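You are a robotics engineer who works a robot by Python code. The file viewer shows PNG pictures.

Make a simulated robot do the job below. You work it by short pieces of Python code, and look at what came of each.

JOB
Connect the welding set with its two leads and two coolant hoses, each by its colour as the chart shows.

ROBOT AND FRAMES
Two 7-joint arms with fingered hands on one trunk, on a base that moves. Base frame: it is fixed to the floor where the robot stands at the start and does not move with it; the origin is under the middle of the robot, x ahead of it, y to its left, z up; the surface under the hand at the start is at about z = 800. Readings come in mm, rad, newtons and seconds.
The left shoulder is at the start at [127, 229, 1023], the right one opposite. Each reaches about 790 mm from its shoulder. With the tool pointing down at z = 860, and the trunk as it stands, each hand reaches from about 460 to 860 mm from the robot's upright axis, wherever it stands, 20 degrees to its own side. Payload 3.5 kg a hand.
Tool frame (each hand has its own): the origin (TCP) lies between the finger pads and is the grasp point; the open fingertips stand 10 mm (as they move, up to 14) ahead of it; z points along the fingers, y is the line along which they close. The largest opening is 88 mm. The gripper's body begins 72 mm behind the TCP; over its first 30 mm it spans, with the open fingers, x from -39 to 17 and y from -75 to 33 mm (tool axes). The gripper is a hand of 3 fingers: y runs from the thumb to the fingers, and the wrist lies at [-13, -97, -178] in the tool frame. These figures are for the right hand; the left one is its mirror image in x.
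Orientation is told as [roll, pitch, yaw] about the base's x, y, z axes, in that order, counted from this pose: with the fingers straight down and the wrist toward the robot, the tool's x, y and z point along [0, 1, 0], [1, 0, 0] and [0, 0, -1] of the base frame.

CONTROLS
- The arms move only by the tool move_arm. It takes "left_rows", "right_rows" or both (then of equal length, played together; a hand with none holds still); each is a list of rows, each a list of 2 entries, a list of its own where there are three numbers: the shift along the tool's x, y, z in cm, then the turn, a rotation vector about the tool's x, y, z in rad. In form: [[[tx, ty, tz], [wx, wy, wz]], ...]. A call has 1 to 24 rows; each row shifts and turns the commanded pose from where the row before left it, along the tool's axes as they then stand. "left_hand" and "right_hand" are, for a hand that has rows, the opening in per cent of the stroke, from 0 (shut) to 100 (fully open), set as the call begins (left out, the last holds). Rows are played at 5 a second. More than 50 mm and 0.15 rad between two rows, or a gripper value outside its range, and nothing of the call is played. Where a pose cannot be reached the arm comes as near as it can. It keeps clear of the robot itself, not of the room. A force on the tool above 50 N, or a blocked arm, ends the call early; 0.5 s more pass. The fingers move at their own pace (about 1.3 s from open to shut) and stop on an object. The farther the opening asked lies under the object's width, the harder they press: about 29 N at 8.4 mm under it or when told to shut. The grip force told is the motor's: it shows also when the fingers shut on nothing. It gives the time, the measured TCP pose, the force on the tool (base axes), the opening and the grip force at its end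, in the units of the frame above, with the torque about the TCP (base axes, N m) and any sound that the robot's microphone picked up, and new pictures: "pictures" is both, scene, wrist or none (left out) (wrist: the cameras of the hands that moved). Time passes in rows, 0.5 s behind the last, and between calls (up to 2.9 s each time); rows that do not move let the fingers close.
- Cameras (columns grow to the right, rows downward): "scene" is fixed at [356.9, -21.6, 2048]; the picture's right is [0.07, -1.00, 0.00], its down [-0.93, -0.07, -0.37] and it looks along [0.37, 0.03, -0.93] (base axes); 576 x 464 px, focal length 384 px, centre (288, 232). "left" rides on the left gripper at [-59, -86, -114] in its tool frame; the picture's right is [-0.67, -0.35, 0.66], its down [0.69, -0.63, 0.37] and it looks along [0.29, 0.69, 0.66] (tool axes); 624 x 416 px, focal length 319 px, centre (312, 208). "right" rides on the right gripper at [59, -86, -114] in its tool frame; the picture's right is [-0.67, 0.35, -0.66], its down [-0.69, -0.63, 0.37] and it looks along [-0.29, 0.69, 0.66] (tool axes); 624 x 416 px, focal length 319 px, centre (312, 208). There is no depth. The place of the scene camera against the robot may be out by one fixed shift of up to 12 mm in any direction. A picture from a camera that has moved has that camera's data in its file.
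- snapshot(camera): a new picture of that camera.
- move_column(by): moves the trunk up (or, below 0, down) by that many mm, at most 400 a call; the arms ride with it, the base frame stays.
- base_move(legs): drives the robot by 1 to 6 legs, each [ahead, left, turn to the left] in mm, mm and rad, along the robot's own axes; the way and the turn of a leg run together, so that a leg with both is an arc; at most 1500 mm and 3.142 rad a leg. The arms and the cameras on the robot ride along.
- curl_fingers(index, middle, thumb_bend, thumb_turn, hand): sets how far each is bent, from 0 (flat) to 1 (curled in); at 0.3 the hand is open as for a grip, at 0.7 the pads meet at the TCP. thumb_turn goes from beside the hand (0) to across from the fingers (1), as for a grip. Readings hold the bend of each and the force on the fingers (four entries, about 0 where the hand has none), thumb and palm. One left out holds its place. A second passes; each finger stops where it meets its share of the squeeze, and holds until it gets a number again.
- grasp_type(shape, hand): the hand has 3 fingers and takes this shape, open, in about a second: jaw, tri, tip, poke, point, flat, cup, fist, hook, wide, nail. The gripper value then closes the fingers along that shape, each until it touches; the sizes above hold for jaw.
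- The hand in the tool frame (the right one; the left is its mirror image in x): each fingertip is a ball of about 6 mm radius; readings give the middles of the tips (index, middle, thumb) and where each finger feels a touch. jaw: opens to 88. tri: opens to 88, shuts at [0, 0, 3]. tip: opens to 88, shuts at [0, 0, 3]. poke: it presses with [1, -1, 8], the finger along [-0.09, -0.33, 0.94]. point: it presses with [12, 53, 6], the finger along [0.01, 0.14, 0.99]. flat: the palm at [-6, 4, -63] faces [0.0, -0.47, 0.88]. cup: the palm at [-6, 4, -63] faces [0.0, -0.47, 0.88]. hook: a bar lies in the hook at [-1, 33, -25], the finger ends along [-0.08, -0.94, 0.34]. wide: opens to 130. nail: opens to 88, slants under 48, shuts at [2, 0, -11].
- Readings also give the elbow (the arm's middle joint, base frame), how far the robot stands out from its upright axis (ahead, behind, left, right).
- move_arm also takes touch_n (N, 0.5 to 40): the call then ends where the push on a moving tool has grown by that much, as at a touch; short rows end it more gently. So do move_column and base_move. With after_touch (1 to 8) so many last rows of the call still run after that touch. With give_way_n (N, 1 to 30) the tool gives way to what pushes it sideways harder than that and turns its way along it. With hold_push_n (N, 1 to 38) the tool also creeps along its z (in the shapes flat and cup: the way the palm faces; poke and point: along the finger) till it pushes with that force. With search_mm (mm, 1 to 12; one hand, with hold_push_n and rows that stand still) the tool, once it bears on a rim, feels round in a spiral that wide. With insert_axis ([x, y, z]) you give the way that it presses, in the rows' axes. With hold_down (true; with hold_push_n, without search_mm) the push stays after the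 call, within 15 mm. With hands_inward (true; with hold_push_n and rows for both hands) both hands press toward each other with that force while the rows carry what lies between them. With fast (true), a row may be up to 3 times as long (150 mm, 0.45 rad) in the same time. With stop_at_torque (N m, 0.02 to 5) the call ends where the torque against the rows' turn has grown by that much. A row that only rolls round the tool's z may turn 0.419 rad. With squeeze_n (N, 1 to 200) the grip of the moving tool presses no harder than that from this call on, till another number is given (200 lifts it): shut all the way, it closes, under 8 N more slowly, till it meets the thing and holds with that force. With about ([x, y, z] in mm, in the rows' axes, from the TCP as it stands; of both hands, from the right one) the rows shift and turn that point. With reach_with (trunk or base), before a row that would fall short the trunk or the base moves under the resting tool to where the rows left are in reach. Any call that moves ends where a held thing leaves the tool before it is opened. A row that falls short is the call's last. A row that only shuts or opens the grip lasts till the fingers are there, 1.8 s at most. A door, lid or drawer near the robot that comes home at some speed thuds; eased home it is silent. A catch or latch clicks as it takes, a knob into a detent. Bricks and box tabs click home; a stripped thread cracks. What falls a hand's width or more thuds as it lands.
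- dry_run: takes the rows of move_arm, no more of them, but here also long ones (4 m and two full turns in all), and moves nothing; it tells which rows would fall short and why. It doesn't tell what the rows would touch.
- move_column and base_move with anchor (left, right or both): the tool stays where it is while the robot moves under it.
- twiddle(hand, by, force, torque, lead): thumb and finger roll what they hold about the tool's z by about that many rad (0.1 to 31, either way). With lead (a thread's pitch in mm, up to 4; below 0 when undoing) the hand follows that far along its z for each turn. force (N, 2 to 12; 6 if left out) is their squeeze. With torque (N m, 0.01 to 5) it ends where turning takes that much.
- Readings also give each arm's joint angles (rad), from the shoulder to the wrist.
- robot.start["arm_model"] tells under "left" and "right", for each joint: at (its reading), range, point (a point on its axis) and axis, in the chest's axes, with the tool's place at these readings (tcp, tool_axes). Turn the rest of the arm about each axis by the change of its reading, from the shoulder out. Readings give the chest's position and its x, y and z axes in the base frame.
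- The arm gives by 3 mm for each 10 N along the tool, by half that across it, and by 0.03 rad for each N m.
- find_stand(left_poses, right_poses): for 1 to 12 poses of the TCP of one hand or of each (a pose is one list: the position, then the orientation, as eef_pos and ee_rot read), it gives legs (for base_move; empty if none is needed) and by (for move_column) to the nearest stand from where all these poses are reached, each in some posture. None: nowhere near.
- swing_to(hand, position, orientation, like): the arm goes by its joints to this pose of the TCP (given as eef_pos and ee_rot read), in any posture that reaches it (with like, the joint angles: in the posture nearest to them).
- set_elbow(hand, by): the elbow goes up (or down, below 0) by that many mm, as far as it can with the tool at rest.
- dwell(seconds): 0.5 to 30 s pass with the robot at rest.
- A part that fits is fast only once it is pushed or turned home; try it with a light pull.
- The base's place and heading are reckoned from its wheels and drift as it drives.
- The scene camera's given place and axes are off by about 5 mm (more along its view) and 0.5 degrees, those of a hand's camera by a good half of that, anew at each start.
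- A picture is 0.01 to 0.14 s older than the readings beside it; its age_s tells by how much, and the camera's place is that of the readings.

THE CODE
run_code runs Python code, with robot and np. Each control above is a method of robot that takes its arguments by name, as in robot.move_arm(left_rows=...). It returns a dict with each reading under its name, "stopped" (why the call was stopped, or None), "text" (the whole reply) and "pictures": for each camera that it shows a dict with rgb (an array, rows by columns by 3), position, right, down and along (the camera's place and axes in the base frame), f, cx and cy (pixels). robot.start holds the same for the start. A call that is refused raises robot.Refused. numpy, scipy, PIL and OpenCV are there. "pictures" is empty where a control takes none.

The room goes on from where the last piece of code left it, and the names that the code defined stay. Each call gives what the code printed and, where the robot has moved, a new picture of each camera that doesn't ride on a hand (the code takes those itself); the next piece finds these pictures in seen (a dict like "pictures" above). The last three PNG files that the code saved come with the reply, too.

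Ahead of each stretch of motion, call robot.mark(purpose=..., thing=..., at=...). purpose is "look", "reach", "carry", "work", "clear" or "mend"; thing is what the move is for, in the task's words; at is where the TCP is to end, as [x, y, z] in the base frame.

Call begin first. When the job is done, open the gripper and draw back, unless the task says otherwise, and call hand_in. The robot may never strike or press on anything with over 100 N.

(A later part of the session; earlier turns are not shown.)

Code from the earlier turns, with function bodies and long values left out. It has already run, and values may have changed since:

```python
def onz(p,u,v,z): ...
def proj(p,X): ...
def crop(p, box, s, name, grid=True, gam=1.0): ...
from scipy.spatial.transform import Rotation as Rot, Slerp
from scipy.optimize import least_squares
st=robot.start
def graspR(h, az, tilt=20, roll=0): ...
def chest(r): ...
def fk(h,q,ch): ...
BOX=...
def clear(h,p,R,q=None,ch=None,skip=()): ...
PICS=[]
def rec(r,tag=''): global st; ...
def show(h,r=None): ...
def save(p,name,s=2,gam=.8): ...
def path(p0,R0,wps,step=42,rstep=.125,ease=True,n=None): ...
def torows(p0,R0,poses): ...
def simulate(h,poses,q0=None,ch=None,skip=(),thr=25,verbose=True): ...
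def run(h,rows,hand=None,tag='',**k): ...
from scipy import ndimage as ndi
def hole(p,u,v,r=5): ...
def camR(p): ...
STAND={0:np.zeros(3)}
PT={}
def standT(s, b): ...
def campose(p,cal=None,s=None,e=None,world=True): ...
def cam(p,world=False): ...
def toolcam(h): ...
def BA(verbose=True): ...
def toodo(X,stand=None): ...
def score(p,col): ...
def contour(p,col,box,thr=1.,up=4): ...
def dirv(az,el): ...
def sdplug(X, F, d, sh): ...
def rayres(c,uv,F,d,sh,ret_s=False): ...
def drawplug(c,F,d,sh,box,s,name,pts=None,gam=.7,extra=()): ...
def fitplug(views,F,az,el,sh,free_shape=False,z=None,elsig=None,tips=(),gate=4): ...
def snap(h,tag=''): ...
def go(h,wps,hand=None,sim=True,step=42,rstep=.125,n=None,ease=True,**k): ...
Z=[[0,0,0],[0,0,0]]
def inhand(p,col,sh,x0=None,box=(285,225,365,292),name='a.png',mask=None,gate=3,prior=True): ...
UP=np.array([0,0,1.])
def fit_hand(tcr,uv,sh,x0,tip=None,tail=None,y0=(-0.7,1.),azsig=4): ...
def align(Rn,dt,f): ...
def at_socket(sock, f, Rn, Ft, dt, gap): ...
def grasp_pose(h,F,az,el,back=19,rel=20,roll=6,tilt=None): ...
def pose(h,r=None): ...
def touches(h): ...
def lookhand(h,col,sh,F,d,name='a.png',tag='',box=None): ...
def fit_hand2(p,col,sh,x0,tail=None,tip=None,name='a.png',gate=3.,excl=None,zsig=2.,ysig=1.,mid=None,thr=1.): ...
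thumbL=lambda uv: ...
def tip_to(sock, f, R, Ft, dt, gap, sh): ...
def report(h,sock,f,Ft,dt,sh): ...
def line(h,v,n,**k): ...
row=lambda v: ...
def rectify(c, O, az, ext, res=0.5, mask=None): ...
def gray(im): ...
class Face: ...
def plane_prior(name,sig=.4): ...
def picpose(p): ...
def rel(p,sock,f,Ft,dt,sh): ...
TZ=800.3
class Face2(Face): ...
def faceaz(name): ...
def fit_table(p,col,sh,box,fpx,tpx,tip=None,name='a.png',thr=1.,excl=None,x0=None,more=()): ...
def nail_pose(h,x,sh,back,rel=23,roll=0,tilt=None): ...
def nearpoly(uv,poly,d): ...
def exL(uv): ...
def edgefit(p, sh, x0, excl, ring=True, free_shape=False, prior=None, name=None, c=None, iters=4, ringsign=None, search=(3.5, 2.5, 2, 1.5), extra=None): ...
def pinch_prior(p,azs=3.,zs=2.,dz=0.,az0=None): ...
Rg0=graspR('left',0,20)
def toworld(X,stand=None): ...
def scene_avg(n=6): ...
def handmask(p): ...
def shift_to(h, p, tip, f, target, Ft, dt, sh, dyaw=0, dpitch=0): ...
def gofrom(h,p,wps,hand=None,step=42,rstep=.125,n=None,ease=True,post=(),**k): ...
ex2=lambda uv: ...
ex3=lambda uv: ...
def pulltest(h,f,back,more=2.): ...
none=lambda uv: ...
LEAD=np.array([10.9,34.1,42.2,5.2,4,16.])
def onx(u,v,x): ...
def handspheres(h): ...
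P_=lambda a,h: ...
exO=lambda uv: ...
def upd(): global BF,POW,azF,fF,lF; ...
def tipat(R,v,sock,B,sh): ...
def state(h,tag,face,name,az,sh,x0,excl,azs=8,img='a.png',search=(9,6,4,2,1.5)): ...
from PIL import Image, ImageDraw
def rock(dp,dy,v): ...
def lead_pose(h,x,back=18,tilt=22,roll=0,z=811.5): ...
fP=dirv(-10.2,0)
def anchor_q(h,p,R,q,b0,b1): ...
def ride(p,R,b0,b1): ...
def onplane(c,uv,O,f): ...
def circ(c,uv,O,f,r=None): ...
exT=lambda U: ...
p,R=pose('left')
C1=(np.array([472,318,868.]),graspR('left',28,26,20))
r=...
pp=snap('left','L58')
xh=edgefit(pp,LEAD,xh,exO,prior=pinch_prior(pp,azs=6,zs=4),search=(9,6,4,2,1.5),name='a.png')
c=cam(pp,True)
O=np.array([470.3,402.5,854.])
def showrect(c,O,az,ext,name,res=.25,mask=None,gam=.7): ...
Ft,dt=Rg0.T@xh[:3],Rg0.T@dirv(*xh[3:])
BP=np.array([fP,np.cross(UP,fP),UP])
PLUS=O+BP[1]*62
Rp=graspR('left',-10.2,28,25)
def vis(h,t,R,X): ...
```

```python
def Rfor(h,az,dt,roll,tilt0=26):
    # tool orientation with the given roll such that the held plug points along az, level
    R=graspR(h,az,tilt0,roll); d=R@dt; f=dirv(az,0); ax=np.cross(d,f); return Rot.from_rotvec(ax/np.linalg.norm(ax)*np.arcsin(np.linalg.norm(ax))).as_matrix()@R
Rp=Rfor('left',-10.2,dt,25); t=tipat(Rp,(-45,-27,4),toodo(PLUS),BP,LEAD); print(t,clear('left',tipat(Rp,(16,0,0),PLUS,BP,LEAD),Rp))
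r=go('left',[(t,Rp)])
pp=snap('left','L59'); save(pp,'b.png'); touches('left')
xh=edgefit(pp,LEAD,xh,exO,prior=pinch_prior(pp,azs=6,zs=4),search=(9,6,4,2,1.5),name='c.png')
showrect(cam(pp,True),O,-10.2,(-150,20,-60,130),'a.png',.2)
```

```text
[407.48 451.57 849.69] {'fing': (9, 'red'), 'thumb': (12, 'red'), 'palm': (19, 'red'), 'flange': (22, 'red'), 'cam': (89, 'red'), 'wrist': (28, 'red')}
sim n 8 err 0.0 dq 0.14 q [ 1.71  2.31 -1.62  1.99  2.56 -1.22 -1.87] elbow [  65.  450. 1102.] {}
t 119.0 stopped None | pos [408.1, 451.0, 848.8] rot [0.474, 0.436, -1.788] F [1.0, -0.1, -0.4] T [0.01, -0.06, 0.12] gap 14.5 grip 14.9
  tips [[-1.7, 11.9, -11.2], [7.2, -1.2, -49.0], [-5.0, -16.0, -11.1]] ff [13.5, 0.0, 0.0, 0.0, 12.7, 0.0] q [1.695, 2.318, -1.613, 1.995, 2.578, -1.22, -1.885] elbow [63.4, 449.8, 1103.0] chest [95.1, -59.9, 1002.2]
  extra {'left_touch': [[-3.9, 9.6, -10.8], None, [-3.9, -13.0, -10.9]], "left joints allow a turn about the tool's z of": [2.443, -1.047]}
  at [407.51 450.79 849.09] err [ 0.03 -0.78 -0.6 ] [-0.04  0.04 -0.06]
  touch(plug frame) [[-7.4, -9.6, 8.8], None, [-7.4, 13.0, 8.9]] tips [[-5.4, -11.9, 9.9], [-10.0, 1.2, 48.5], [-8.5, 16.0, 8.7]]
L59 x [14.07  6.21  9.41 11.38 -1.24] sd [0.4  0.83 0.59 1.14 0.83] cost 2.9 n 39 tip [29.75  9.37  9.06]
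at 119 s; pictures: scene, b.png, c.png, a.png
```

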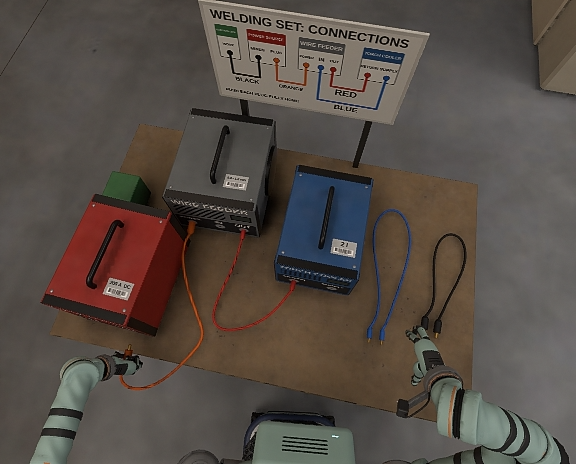

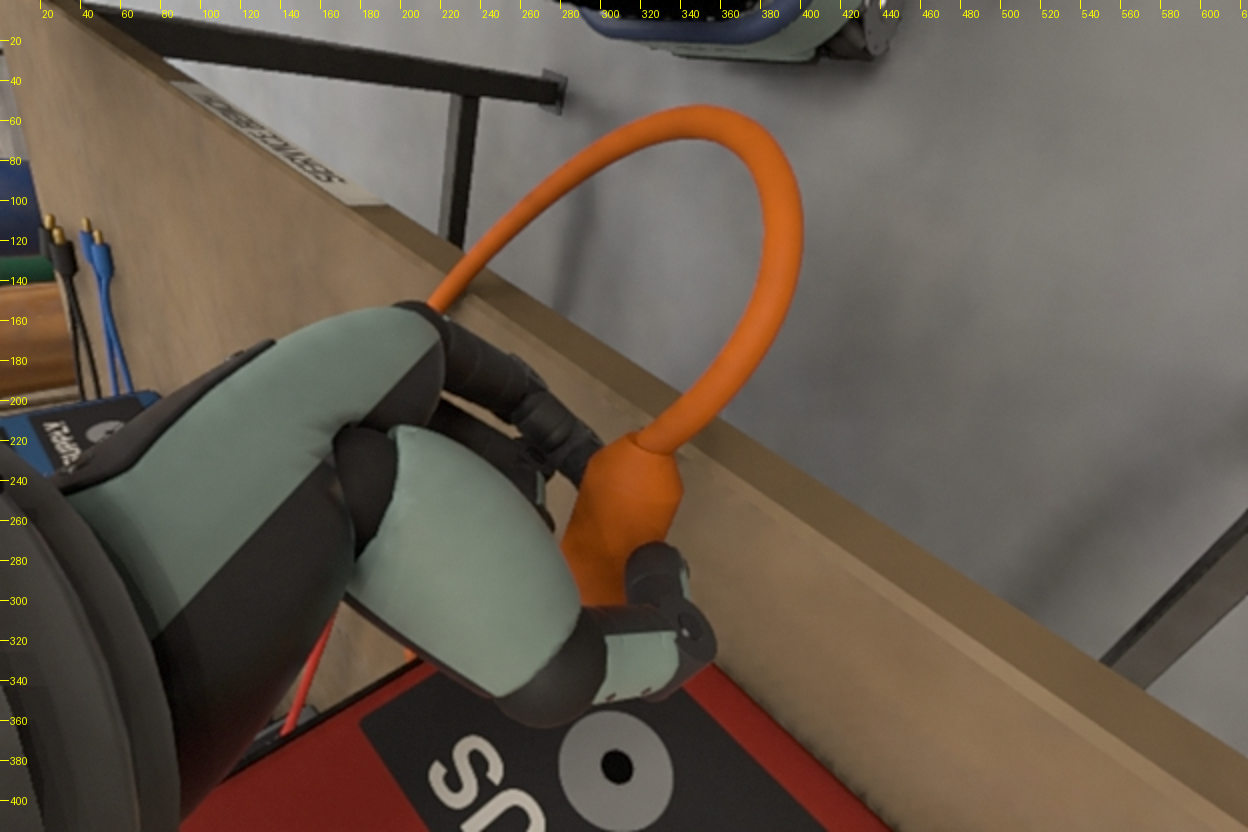

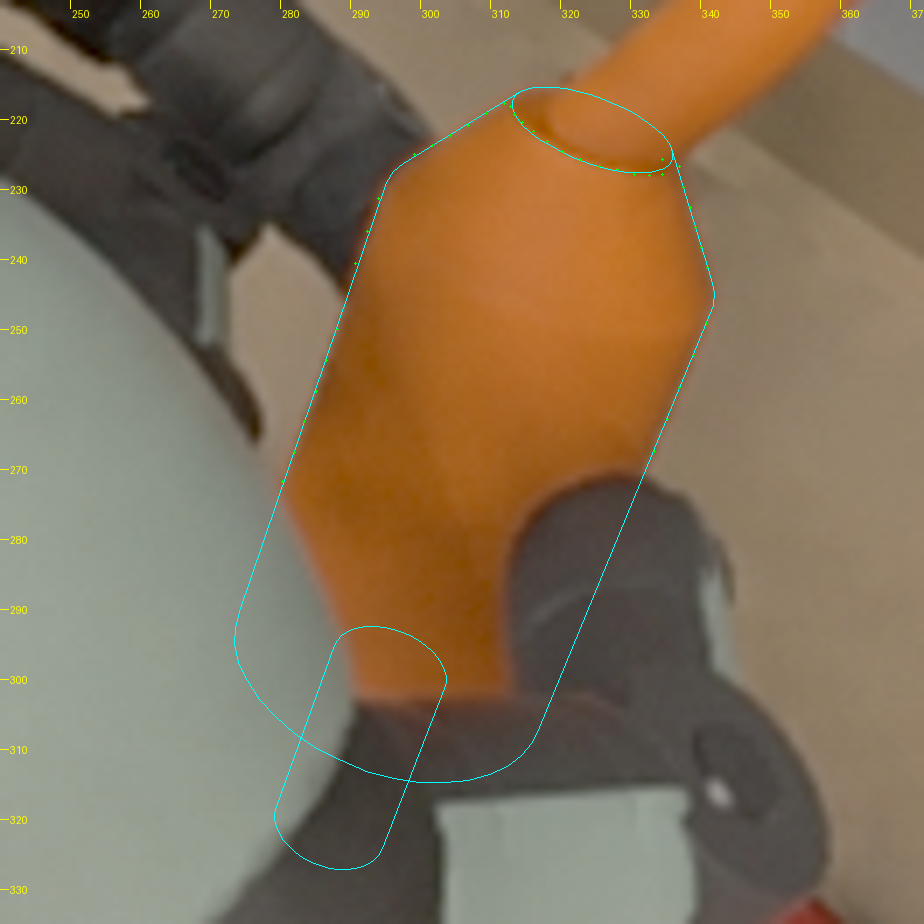

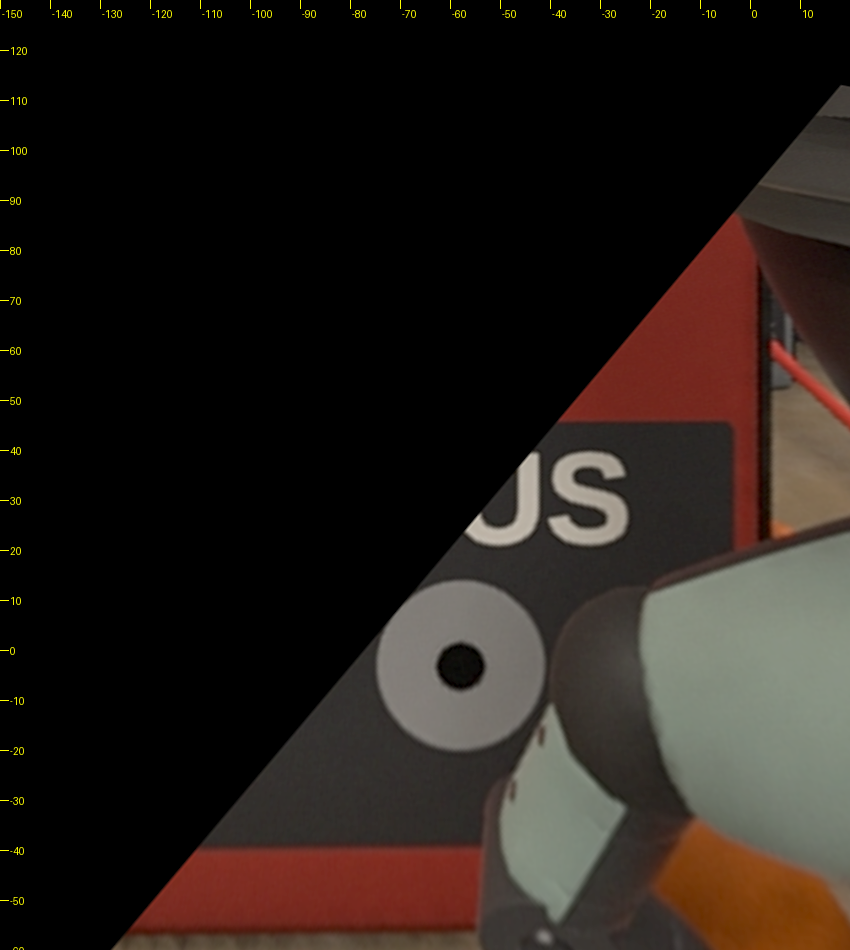

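```python
c=cam(pp,True); print(BP@(c['position']-O), BP@(cam(PICS[-2],True)['position']-O), PICS[-2]['tag'])
u,v=hole(pp,309,383,11); print(u,v,onz(c,u,v,854.2))
def edges_rect(c,O,az,a,b0,b1,vert=True,w=3):
    # strongest edge along a vertical (or horizontal) line of the rectified face
    ext=(a-w,a+w,b0,b1) if vert else (b0,b1,a-w,a+w)
    im,m=rectify(c,O,az,ext,.1); g=(im.astype(float)**.7).mean(1 if vert else 0); d=np.linalg.norm(ndi.gaussian_filter1d(g,4,axis=0,order=1),axis=1); i=d[8:-8].argmax()+8
    return (b1-i*.1) if vert else b0+i*.1
def discfit(c,O,az,a,b,r0,angs):
    im,m=rectify(c,O,az,(a-25,a+25,b-25,b+25),.1); g=ndi.gaussian_filter(im.astype(float).mean(2)**.7,3); P=[]
    rs=np.arange(r0-2.5,r0+2.5,.05)
    for t in np.radians(angs):
        pr=ndi.map_coordinates(g,[250-rs*np.sin(t)*10,250+rs*np.cos(t)*10],order=1); i=np.abs(np.gradient(pr)).argmax(); P.append([a+rs[i]*np.cos(t),b+rs[i]*np.sin(t)])
    P=np.array(P); s=least_squares(lambda x:np.linalg.norm(P-x[:2],axis=1)-x[2],[a,b,r0],loss='soft_l1',f_scale=.1); return s.x,np.abs(s.fun).max()
print('disc',discfit(c,O,-10.2,-58,-3,17,np.r_[-180:-20:10,20:110:10]),'hole',discfit(c,O,-10.2,-58,-3,4.8,np.r_[0:360:15]))
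for cc,aa in((c,(-115,-90,-62)),(cam(PICS[-2],True),(-140,-120,-100))):
    for a in aa:
        bb=edges_rect(cc,O,-10.2,a,-62,-50); pb=edges_rect(cc,O,-10.2,a,-45,-34); X=O-BP[1]*a+UP*bb; o=cc['position']; Xt=o+(X-o)*(TZ-o[2])/(X[2]-o[2]); print(a,bb,pb,BP@(Xt-O))
print('top',edges_rect(c,O,-10.2,-20,42,50),edges_rect(cam(PICS[-2],True),O,-10.2,-75,42,50))
# POWER disc radius for scale
for tg in ('L42','L54'):
    p_=[q for q in PICS if q['tag']==tg][0]; cc=cam(p_,True); print(tg,discfit(cc,PT['POW'],-5,0,0,16,np.r_[-130:20:10] if tg=='L42' else np.r_[90:200:10]))
```

```text
[-178.63   87.57   99.81] [-197.91   -1.44  116.04] L58
308.6105710731267 383.547328686583 [475.04 461.53 854.2 ]
disc (array([-57.92,  -3.  ,  16.96]), np.float64(2.4208224331396835)) hole (array([-57.95,  -3.2 ,   4.68]), np.float64(0.1430600981839767))
-115 -57.0 -42.2 [ -3.76 114.42 -53.7 ]
-90 -56.7 -39.5 [ -3.42  89.95 -53.7 ]
-62 -56.5 -39.3 [ -3.2   62.46 -53.7 ]
-140 -57.1 -39.8 [ -3.89 137.22 -53.7 ]
-120 -56.9 -39.7 [ -3.66 117.75 -53.7 ]
-100 -56.8 -39.6 [ -3.55  98.18 -53.7 ]
top 45.8 45.1
L42 (array([-0.85,  0.04, 16.39]), np.float64(0.2084418775717367))
L54 (array([ 1.09,  0.9 , 16.25]), np.float64(0.14002122355521607))
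at 119 s; pictures: none, as the robot has not moved
```

```python
PT['PLUS']=onz(c,u,v,854.2); azP=-9.7; fP=dirv(azP,0); lP=dirv(azP+90,0); BP=np.array([fP,lP,UP]); PLUS=toodo(PT['PLUS'])
BOX['red']=((464.8,403.4),-9.7,330,243,1036)
Ft,dt=Rg0.T@xh[:3],Rg0.T@dirv(*xh[3:]); tip=rel(pp,PLUS,fP,Ft,dt,LEAD)
t_,R_=picpose(pp); d=BP@(R_@dt); yaw,pit=np.degrees([np.arctan2(d[1],d[0]),np.arcsin(d[2])])
p2,R2=shift_to('left',pp,tip,fP,[-8,0,0.3],Ft,dt,LEAD,-yaw*.9,-pit*.6)
print(clear('left',p2+fP*27,R2)); simulate('left',path(t_,R_,[(p2,R2),(p2+fP*27,R2)]))
r=gofrom('left',pp,[(p2,R2)],n=5,squeeze_n=20)
pp,xh,Ft,dt,tip=state('left','L60',None,'PLUS',azP,LEAD,xh,exO,img='a.png'); save(pp,'b.png')
```

```text
L59 tip rel socket (in,left,up) [-39.54 -20.59  10.57] front [-55.23 -22.04   7.82] yaw,pitch [5.29 9.89]
{'fing': (5, 'red'), 'thumb': (2, 'red'), 'palm': (6, 'red'), 'flange': (2, 'red'), 'cam': (68, 'red'), 'wrist': (1, 'red')}
sim n 4 err 0.0 dq 0.12 q [ 1.68  2.03 -1.56  1.72  2.62 -1.4  -1.83] elbow [ 145.  466. 1092.] {'fing': (5, 'red'), 'thumb': (2, 'red'), 'palm': (6, 'red'), 'flange': (2, 'red'), 'wrist': (1, 'red'), 'fore': (6, 'red')}
t 120.5 stopped None | pos [438.4, 469.6, 843.2] rot [0.361, 0.423, -1.915] F [0.7, -0.4, -0.5] T [-0.01, -0.04, 0.04] gap 14.8 grip 20.2
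  tips [[-3.5, 12.2, -11.0], [7.2, -1.2, -49.0], [-3.8, -15.8, -11.4]] ff [18.2, 0.0, 0.0, 0.1, 17.8, 0.0] q [1.67, 2.135, -1.567, 1.785, 2.641, -1.405, -1.868] elbow [115.7, 456.3, 1098.9] chest [95.4, -59.9, 1002.2]
  extra {'left_touch': [[-3.3, 8.2, -10.8], None, [-3.2, -12.1, -12.6]], "left joints allow a turn about the tool's z of": [2.618, -2.793]}
  touch(plug frame) [[-6.8, -8.2, 9.0], None, [-7.3, 12.1, 10.7]] tips [[-7.1, -12.2, 9.1], [-10.0, 1.2, 48.5], [-7.5, 15.8, 9.4]]
L60 x [14.02  4.17  9.92  6.59 -1.34] sd [0.41 0.82 0.59 1.06 0.8 ] cost 4.0 n 40 tip [29.91  6.    9.55]
   L60 tip rel socket (in,left,up) [-8.18 -3.46  1.92] front [-24.13  -2.41   1.31] yaw,pitch [-3.76  2.17]
   feats 0 F(in,left,up) [ 0.76 -0.28 -0.5 ]
at 121 s; pictures: scene, a.png, b.png
```

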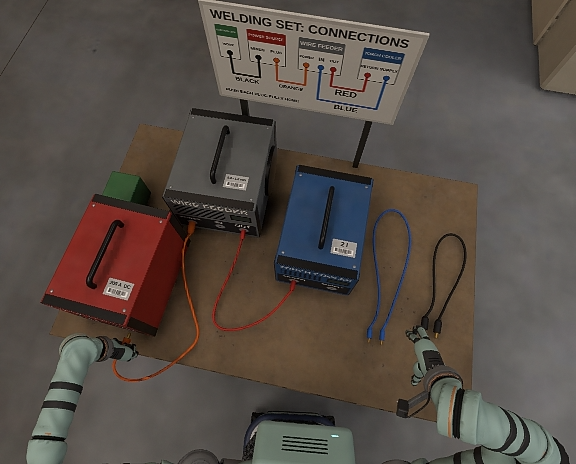

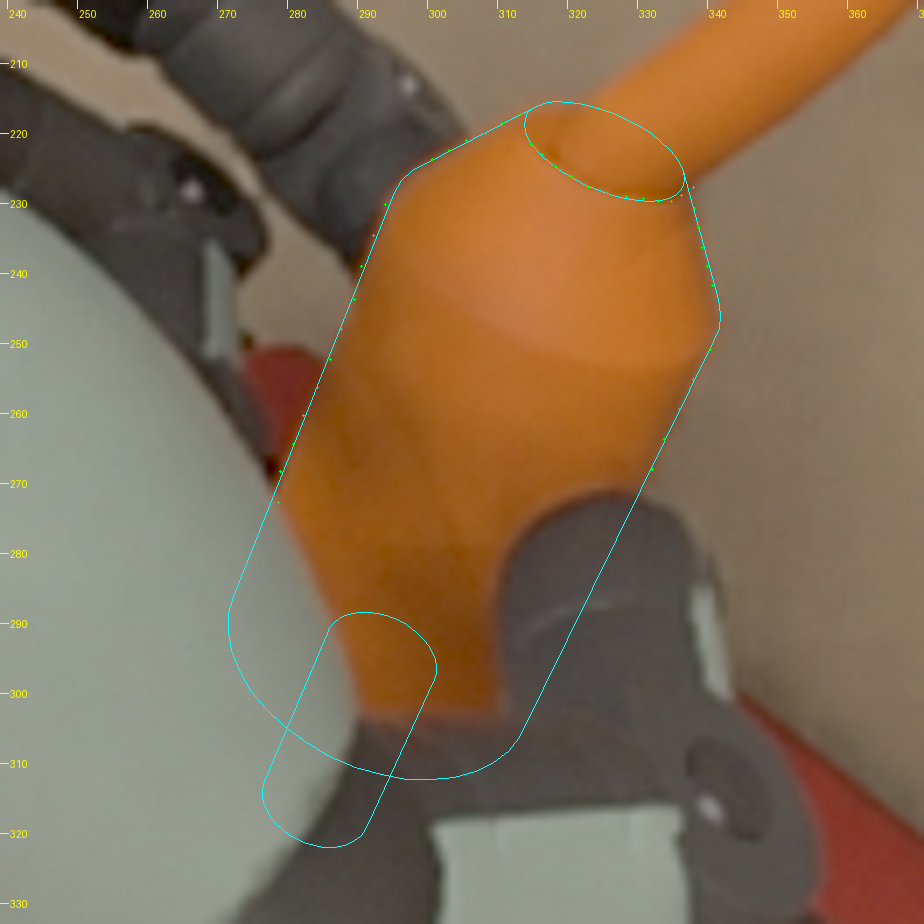

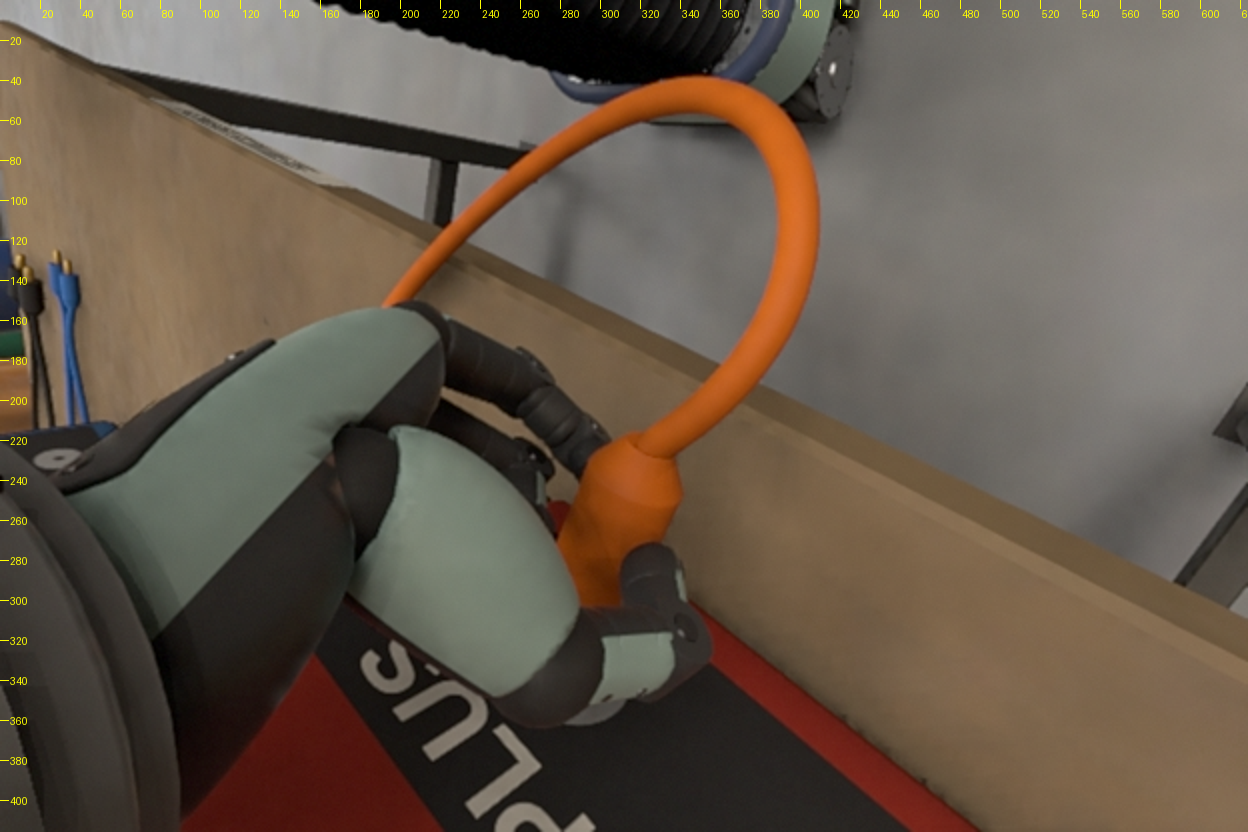

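```python
def facecmp(pa,pb,O,az,ext,res=.25):
    # shift (right,up) of the face's picture in pb against pa
    A,ma=rectify(cam(pa,True),O,az,ext,res,handmask(pa)); B_,mb=rectify(cam(pb,True),O,az,ext,res,handmask(pb))
    A=ndi.gaussian_filter(A.astype(float).mean(2),3); B_=ndi.gaussian_filter(B_.astype(float).mean(2),3); m=ndi.binary_erosion((ma>0)&(mb>0),iterations=12); yy,xx=np.nonzero(m)
    s=least_squares(lambda x:ndi.map_coordinates(B_,[yy-x[1]/res,xx+x[0]/res],order=1)*x[2]+x[3]-A[m],[0,0,1,0.],diff_step=None,x_scale=[1,1,.1,5]); return s.x[:2],m.sum(),np.std(s.fun)
pa=[q for q in PICS if q['tag']=='L59'][0]
print(facecmp(pa,pp,PT['PLUS'],azP,(-10,55,15,55)))
print(discfit(cam(pp,True),PT['PLUS'],azP,0,0,16.4,np.r_[140:200:6]))
S=scene_avg(10); cS=cam(S); t_,R_=picpose(pp)
drawplug(cS,toworld(t_+R_@Ft),R_@dt,LEAD,(110,325,150,365),24,'a.png',gam=.6)
print(proj(cS,PT['PLUS']))
_,_,pts,_=fk('left',np.array(st['left_joint angles']),chest(st)); print([(BP@(x-PLUS)).round() for x in pts])
```

```text
(array([-0.6 ,  1.17]), np.int64(5147), np.float64(7.652114898424497))
(array([-0.16,  1.65, 16.43]), np.float64(0.07056312248605323))
[130.14 330.32]
[array([-291., -401.,  136.]), array([-279., -336.,  149.]), array([-310., -257.,  179.]), array([-357.,  -60.,  244.]), array([-274.,  -13.,  232.]), array([-89.,  29., 188.]), array([-76.,  13., 137.])]
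at 121 s; pictures: a.png
```

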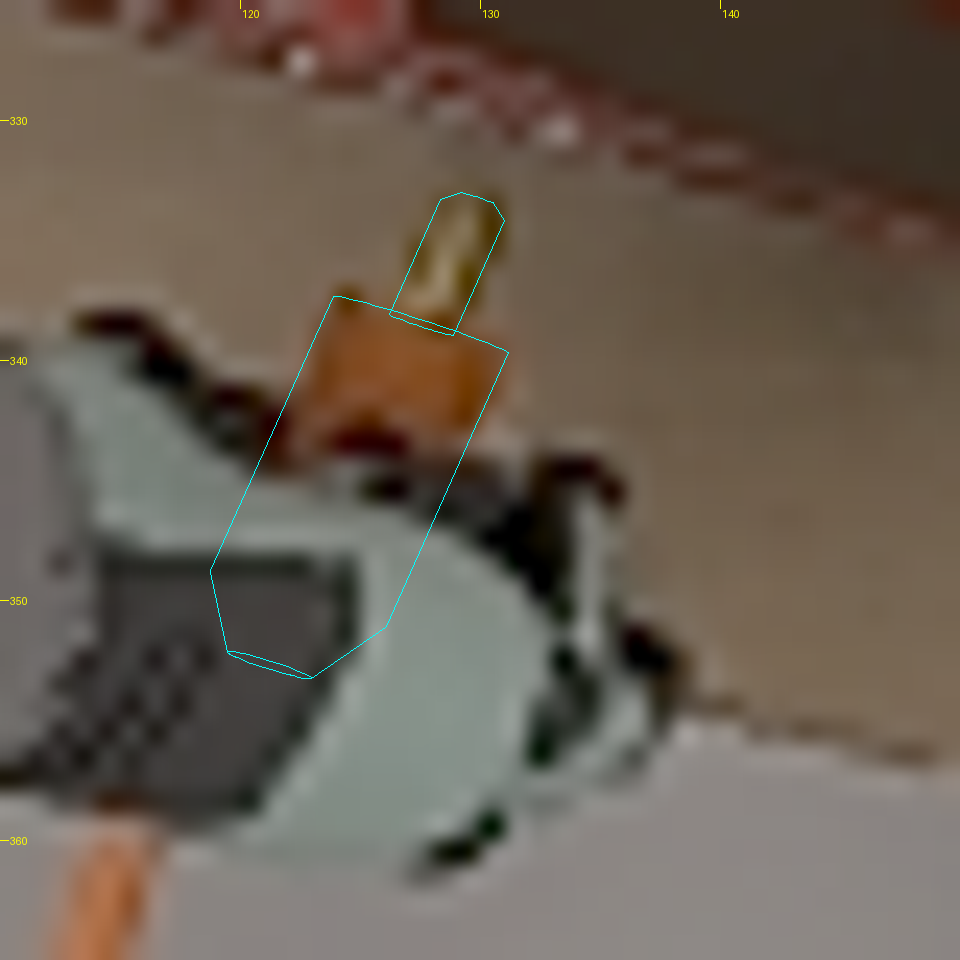

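```python
robot.mark(purpose='work',thing='orange lead plug into power source PLUS',at=(t_+fP*25).tolist())
tipc=tip+[0,-.4,-1.0]
p2,R2=shift_to('left',pp,tipc,fP,[-3,0,0],Ft,dt,LEAD,3.5,1.5)
rows=torows(t_,R_,path(t_,R_,[(p2,R2)],n=3,ease=False))+[[(R2.T@fP*.2).tolist(),[0,0,0]]]*5
r=run('left',rows,touch_n=6); touches('left')
pp,xh,Ft,dt,tip=state('left','L61',None,'PLUS',azP,LEAD,xh,exO,img='a.png')
print(facecmp(PICS[-2] if PICS[-2]['tag']=='L60' else [q for q in PICS if q['tag']=='L60'][0],pp,PT['PLUS'],azP,(-45,55,15,55)))
```

```text
t 122.4 stopped None | pos [452.9, 468.8, 840.3] rot [0.389, 0.43, -1.841] F [-4.0, -0.4, -2.0] T [0.03, -0.07, 0.01] gap 14.8 grip 20.4
  tips [[-3.5, 12.4, -11.2], [7.2, -1.2, -49.0], [-3.8, -15.8, -11.4]] ff [19.1, 0.0, 0.1, 0.1, 17.5, 0.0] q [1.662, 2.11, -1.567, 1.775, 2.608, -1.328, -1.84] elbow [121.8, 461.8, 1094.5] chest [94.6, -59.7, 1002.3]
  extra {'left_touch': [[-3.6, 9.5, -10.6], None, [-3.4, -11.8, -11.1]], "left joints allow a turn about the tool's z of": [2.793, -3.316]}
  touch(plug frame) [[-7.0, -9.5, 8.7], None, [-7.0, 11.8, 9.3]] tips [[-7.1, -12.4, 9.3], [-10.0, 1.2, 48.5], [-7.5, 15.8, 9.4]]
L61 x [13.66  3.53 11.24  4.43  0.95] sd [0.42 0.83 0.61 1.02 0.8 ] cost 2.7 n 40 tip [29.61  4.76 11.5 ]
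   L61 tip rel socket (in,left,up) [ 3.39 -0.66  0.34] front [-12.53   0.22  -1.02] yaw,pitch [-3.14  4.87]
   feats 0 F(in,left,up) [-3.88 -1.07 -2.  ]
(array([ 0.28, -1.  ]), np.int64(11615), np.float64(2.065319173501075))
at 122 s; pictures: scene, a.png
```

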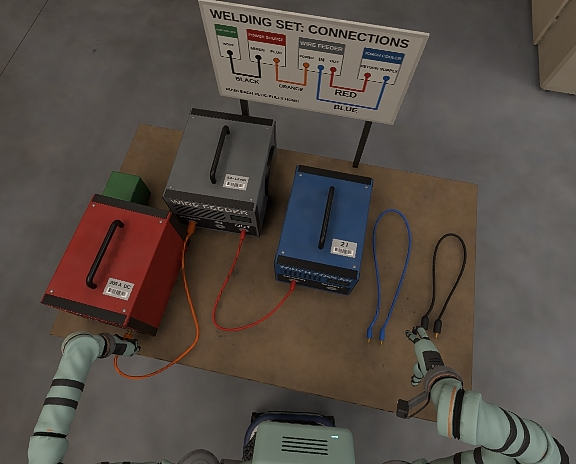

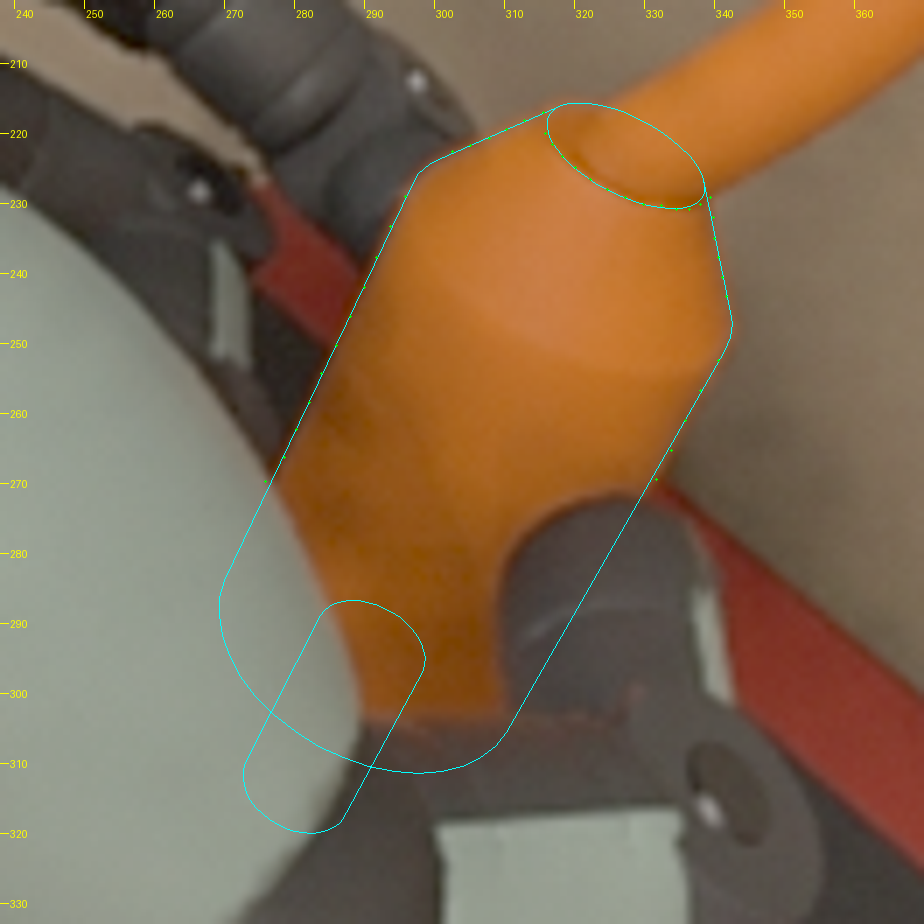

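```python
def pinchmove(h,p,v,B,dyaw=0,dpitch=0,w=.5):
    # shift the pinch's middle by v (in,left,up) and turn the hand about it
    t,R=picpose(p); tp=p['tips']@R.T+t; piv=tp[0]*w+tp[2]*(1-w); Q=Rot.from_rotvec(np.radians(UP*dyaw-B[1]*dpitch)).as_matrix()
    return piv+Q@(t-piv)+B.T@np.array(v,float),Q@R
p2,R2=pinchmove('left',pp,[4,-1.6,2.8],BP,1,1)
r=gofrom('left',pp,[(p2,R2)],n=4,ease=False,touch_n=8)
pp,xh,Ft,dt,tip=state('left','L62',None,'PLUS',azP,LEAD,xh,exO,img='a.png')
print(facecmp([q for q in PICS if q['tag']=='L61'][0],pp,PT['PLUS'],azP,(-45,55,15,55)), clear('left',*picpose(pp)))
```

```text
t 123.5 stopped None | pos [459.0, 466.9, 842.5] rot [0.407, 0.431, -1.817] F [-3.9, -1.7, -1.6] T [0.0, -0.05, 0.01] gap 14.7 grip 20.2
  tips [[-3.5, 12.4, -11.2], [7.2, -1.2, -49.0], [-3.8, -15.8, -11.4]] ff [19.3, 0.0, 0.0, 0.0, 17.6, 0.1] q [1.663, 2.11, -1.56, 1.784, 2.595, -1.304, -1.822] elbow [121.8, 461.8, 1094.5] chest [95.0, -59.7, 1002.2]
  extra {'left_touch': [[-4.1, 9.4, -11.0], None, [-2.8, -12.4, -11.9]], "left joints allow a turn about the tool's z of": [2.793, -3.316]}
  touch(plug frame) [[-7.6, -9.4, 8.9], None, [-6.7, 12.4, 10.2]] tips [[-7.1, -12.4, 9.3], [-10.0, 1.2, 48.5], [-7.5, 15.8, 9.4]]
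L62 x [13.42  3.38  9.7   3.78 -3.66] sd [0.43 0.82 0.57 0.97 0.72] cost 2.2 n 40 tip [29.35  4.43  8.68]
   L62 tip rel socket (in,left,up) [ 8.62 -0.43  0.05] front [-7.37 -0.16 -0.32] yaw,pitch [-0.94  1.34]
   feats 0 F(in,left,up) [-3.56 -2.33 -1.6 ]
(array([-0.28, -0.51]), np.int64(12167), np.float64(2.283257743653847)) {'fing': (13, 'red'), 'thumb': (15, 'red'), 'palm': (20, 'red'), 'flange': (19, 'red'), 'cam': (86, 'red'), 'wrist': (21, 'red')}
at 123 s; pictures: scene, a.png
```

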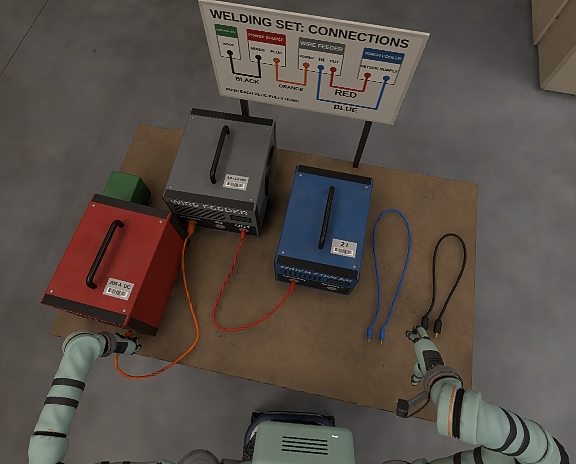

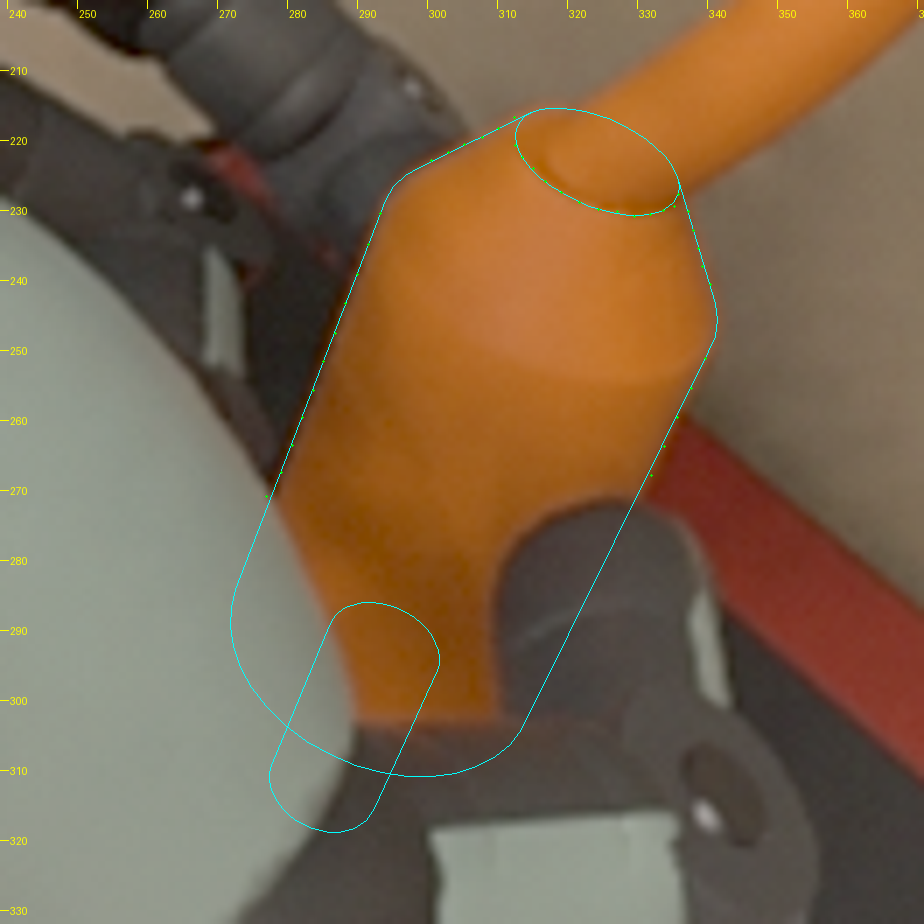

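```python
def pushhome(h,p,f,dist,lead=4.,back=1.5,side=(0,0),touch=24,sq=26,n=8):
    t,R=picpose(p); R0=graspR(h,0,20); up=R@R0.T@UP; up=up-f*(up@f); up/=np.linalg.norm(up); l=np.cross(UP,f)
    tp=p['tips']@R.T+t; piv=(tp[0]+tp[2])/2
    Q=Rot.from_rotvec(np.radians(up*(-lead if h=='left' else lead)-np.cross(up,f)*back)).as_matrix()
    p2=piv+Q@(t-piv)+f*dist+l*side[0]+UP*side[1]; print('end clear',clear(h,p2-f*dist*.3,Q@R))
    return gofrom(h,p,[(p2,Q@R)],n=n,ease=False,touch_n=touch,squeeze_n=sq)
r=pushhome('left',pp,fP,15,side=(-.5,0))
pp,xh,Ft,dt,tip=state('left','L63',None,'PLUS',azP,LEAD,xh,exO,img='a.png')
```

```text
end clear {'fing': (5, 'red'), 'thumb': (2, 'red'), 'palm': (9, 'red'), 'flange': (7, 'red'), 'cam': (72, 'red'), 'wrist': (8, 'red')}
t 125.6 stopped None | pos [467.1, 465.5, 844.1] rot [0.404, 0.428, -1.895] F [-21.3, 3.5, -1.3] T [0.01, -0.16, -0.07] gap 14.8 grip 26.1
  tips [[-2.8, 11.6, -10.7], [7.2, -1.2, -49.0], [-4.6, -15.1, -11.6]] ff [27.7, 0.0, 0.0, 0.1, 25.8, 0.1] q [1.665, 2.058, -1.553, 1.726, 2.634, -1.36, -1.878] elbow [137.0, 464.5, 1094.0] chest [91.7, -58.7, 1001.9]
  extra {'left_touch': [[-3.2, 8.5, -11.2], None, [-4.9, -12.0, -12.9]], "left joints allow a turn about the tool's z of": [2.618, -3.142], 'heard': 'snap'}
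  touch(plug frame) [[-6.8, -8.5, 9.4], None, [-9.0, 12.0, 10.4]] tips [[-6.3, -11.6, 9.1], [-10.0, 1.2, 48.5], [-8.3, 15.1, 9.3]]
L63 x [11.17  4.47  9.74  7.34 -7.12] sd [0.42 0.81 0.54 1.01 0.74] cost 2.6 n 38 tip [26.92  6.49  7.76]
   L63 tip rel socket (in,left,up) [16.45 -0.39  0.75] front [ 0.45 -0.2   0.9 ] yaw,pitch [-0.69 -0.54]
   feats 0 F(in,left,up) [-21.59  -0.14  -1.3 ]
at 126 s; pictures: scene, a.png
```

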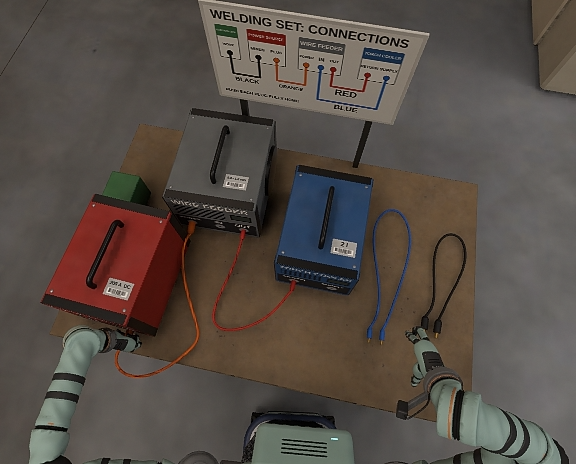

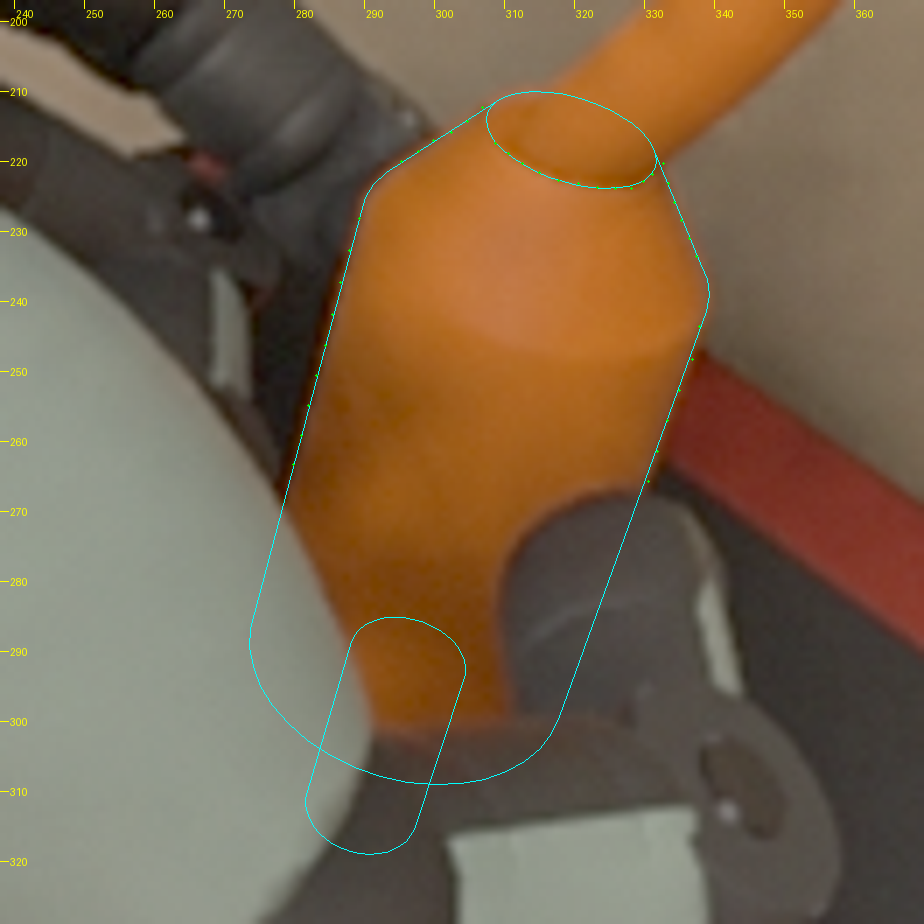

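```python
p2,R2=pinchmove('left',pp,[-9.8,0,0],BP,2,0)
r=gofrom('left',pp,[(p2,R2)],n=3,ease=False,post=[Z,Z,Z]); print(BP@np.array(st['left_mean force']))
pp,xh,Ft,dt,tip=state('left','L64',None,'PLUS',azP,LEAD,xh,exO,img='a.png')
S=scene_avg(10); cS=cam(S); crop(S,(355,300,455,360),10,'b.png',.8)
```

```text
t 126.9 stopped None | pos [465.1, 466.5, 843.4] rot [0.405, 0.426, -1.857] F [-1.1, 3.3, 0.8] T [-0.02, 0.01, -0.06] gap 14.5 grip 25.9
  tips [[-2.8, 11.6, -10.7], [7.2, -1.2, -49.0], [-4.5, -15.3, -12.5]] ff [23.9, 0.0, 0.1, 0.0, 26.7, 0.1] q [1.658, 2.084, -1.55, 1.752, 2.623, -1.335, -1.85] elbow [132.9, 462.6, 1095.4] chest [95.6, -60.4, 1002.2]
  extra {'left_mean force': [-1.09, 4.02, 0.98], 'left_touch': [[-3.2, 9.6, -11.4], None, [-2.9, -12.1, -12.2]], 'right_mean force': [-0.01, 0.02, -0.44], "left joints allow a turn about the tool's z of": [2.793, -3.142]}
  touch(plug frame) [[-6.9, -9.6, 9.6], None, [-6.9, 12.1, 10.5]] tips [[-6.3, -11.6, 9.1], [-10.0, 1.2, 48.5], [-8.5, 15.3, 10.2]]
[-1.75  3.78  0.98]
L64 x [13.13  4.48  9.82  5.66 -6.52] sd [0.45 0.87 0.58 1.01 0.71] cost 4.3 n 40 tip [28.95  6.05  8.  ]
   L64 tip rel socket (in,left,up) [15.05  0.02  0.07] front [-0.95  0.1   0.27] yaw,pitch [-0.28 -0.74]
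   feats 0 F(in,left,up) [-1.75  3.78  0.98]
at 127 s; pictures: scene, a.png, b.png
```

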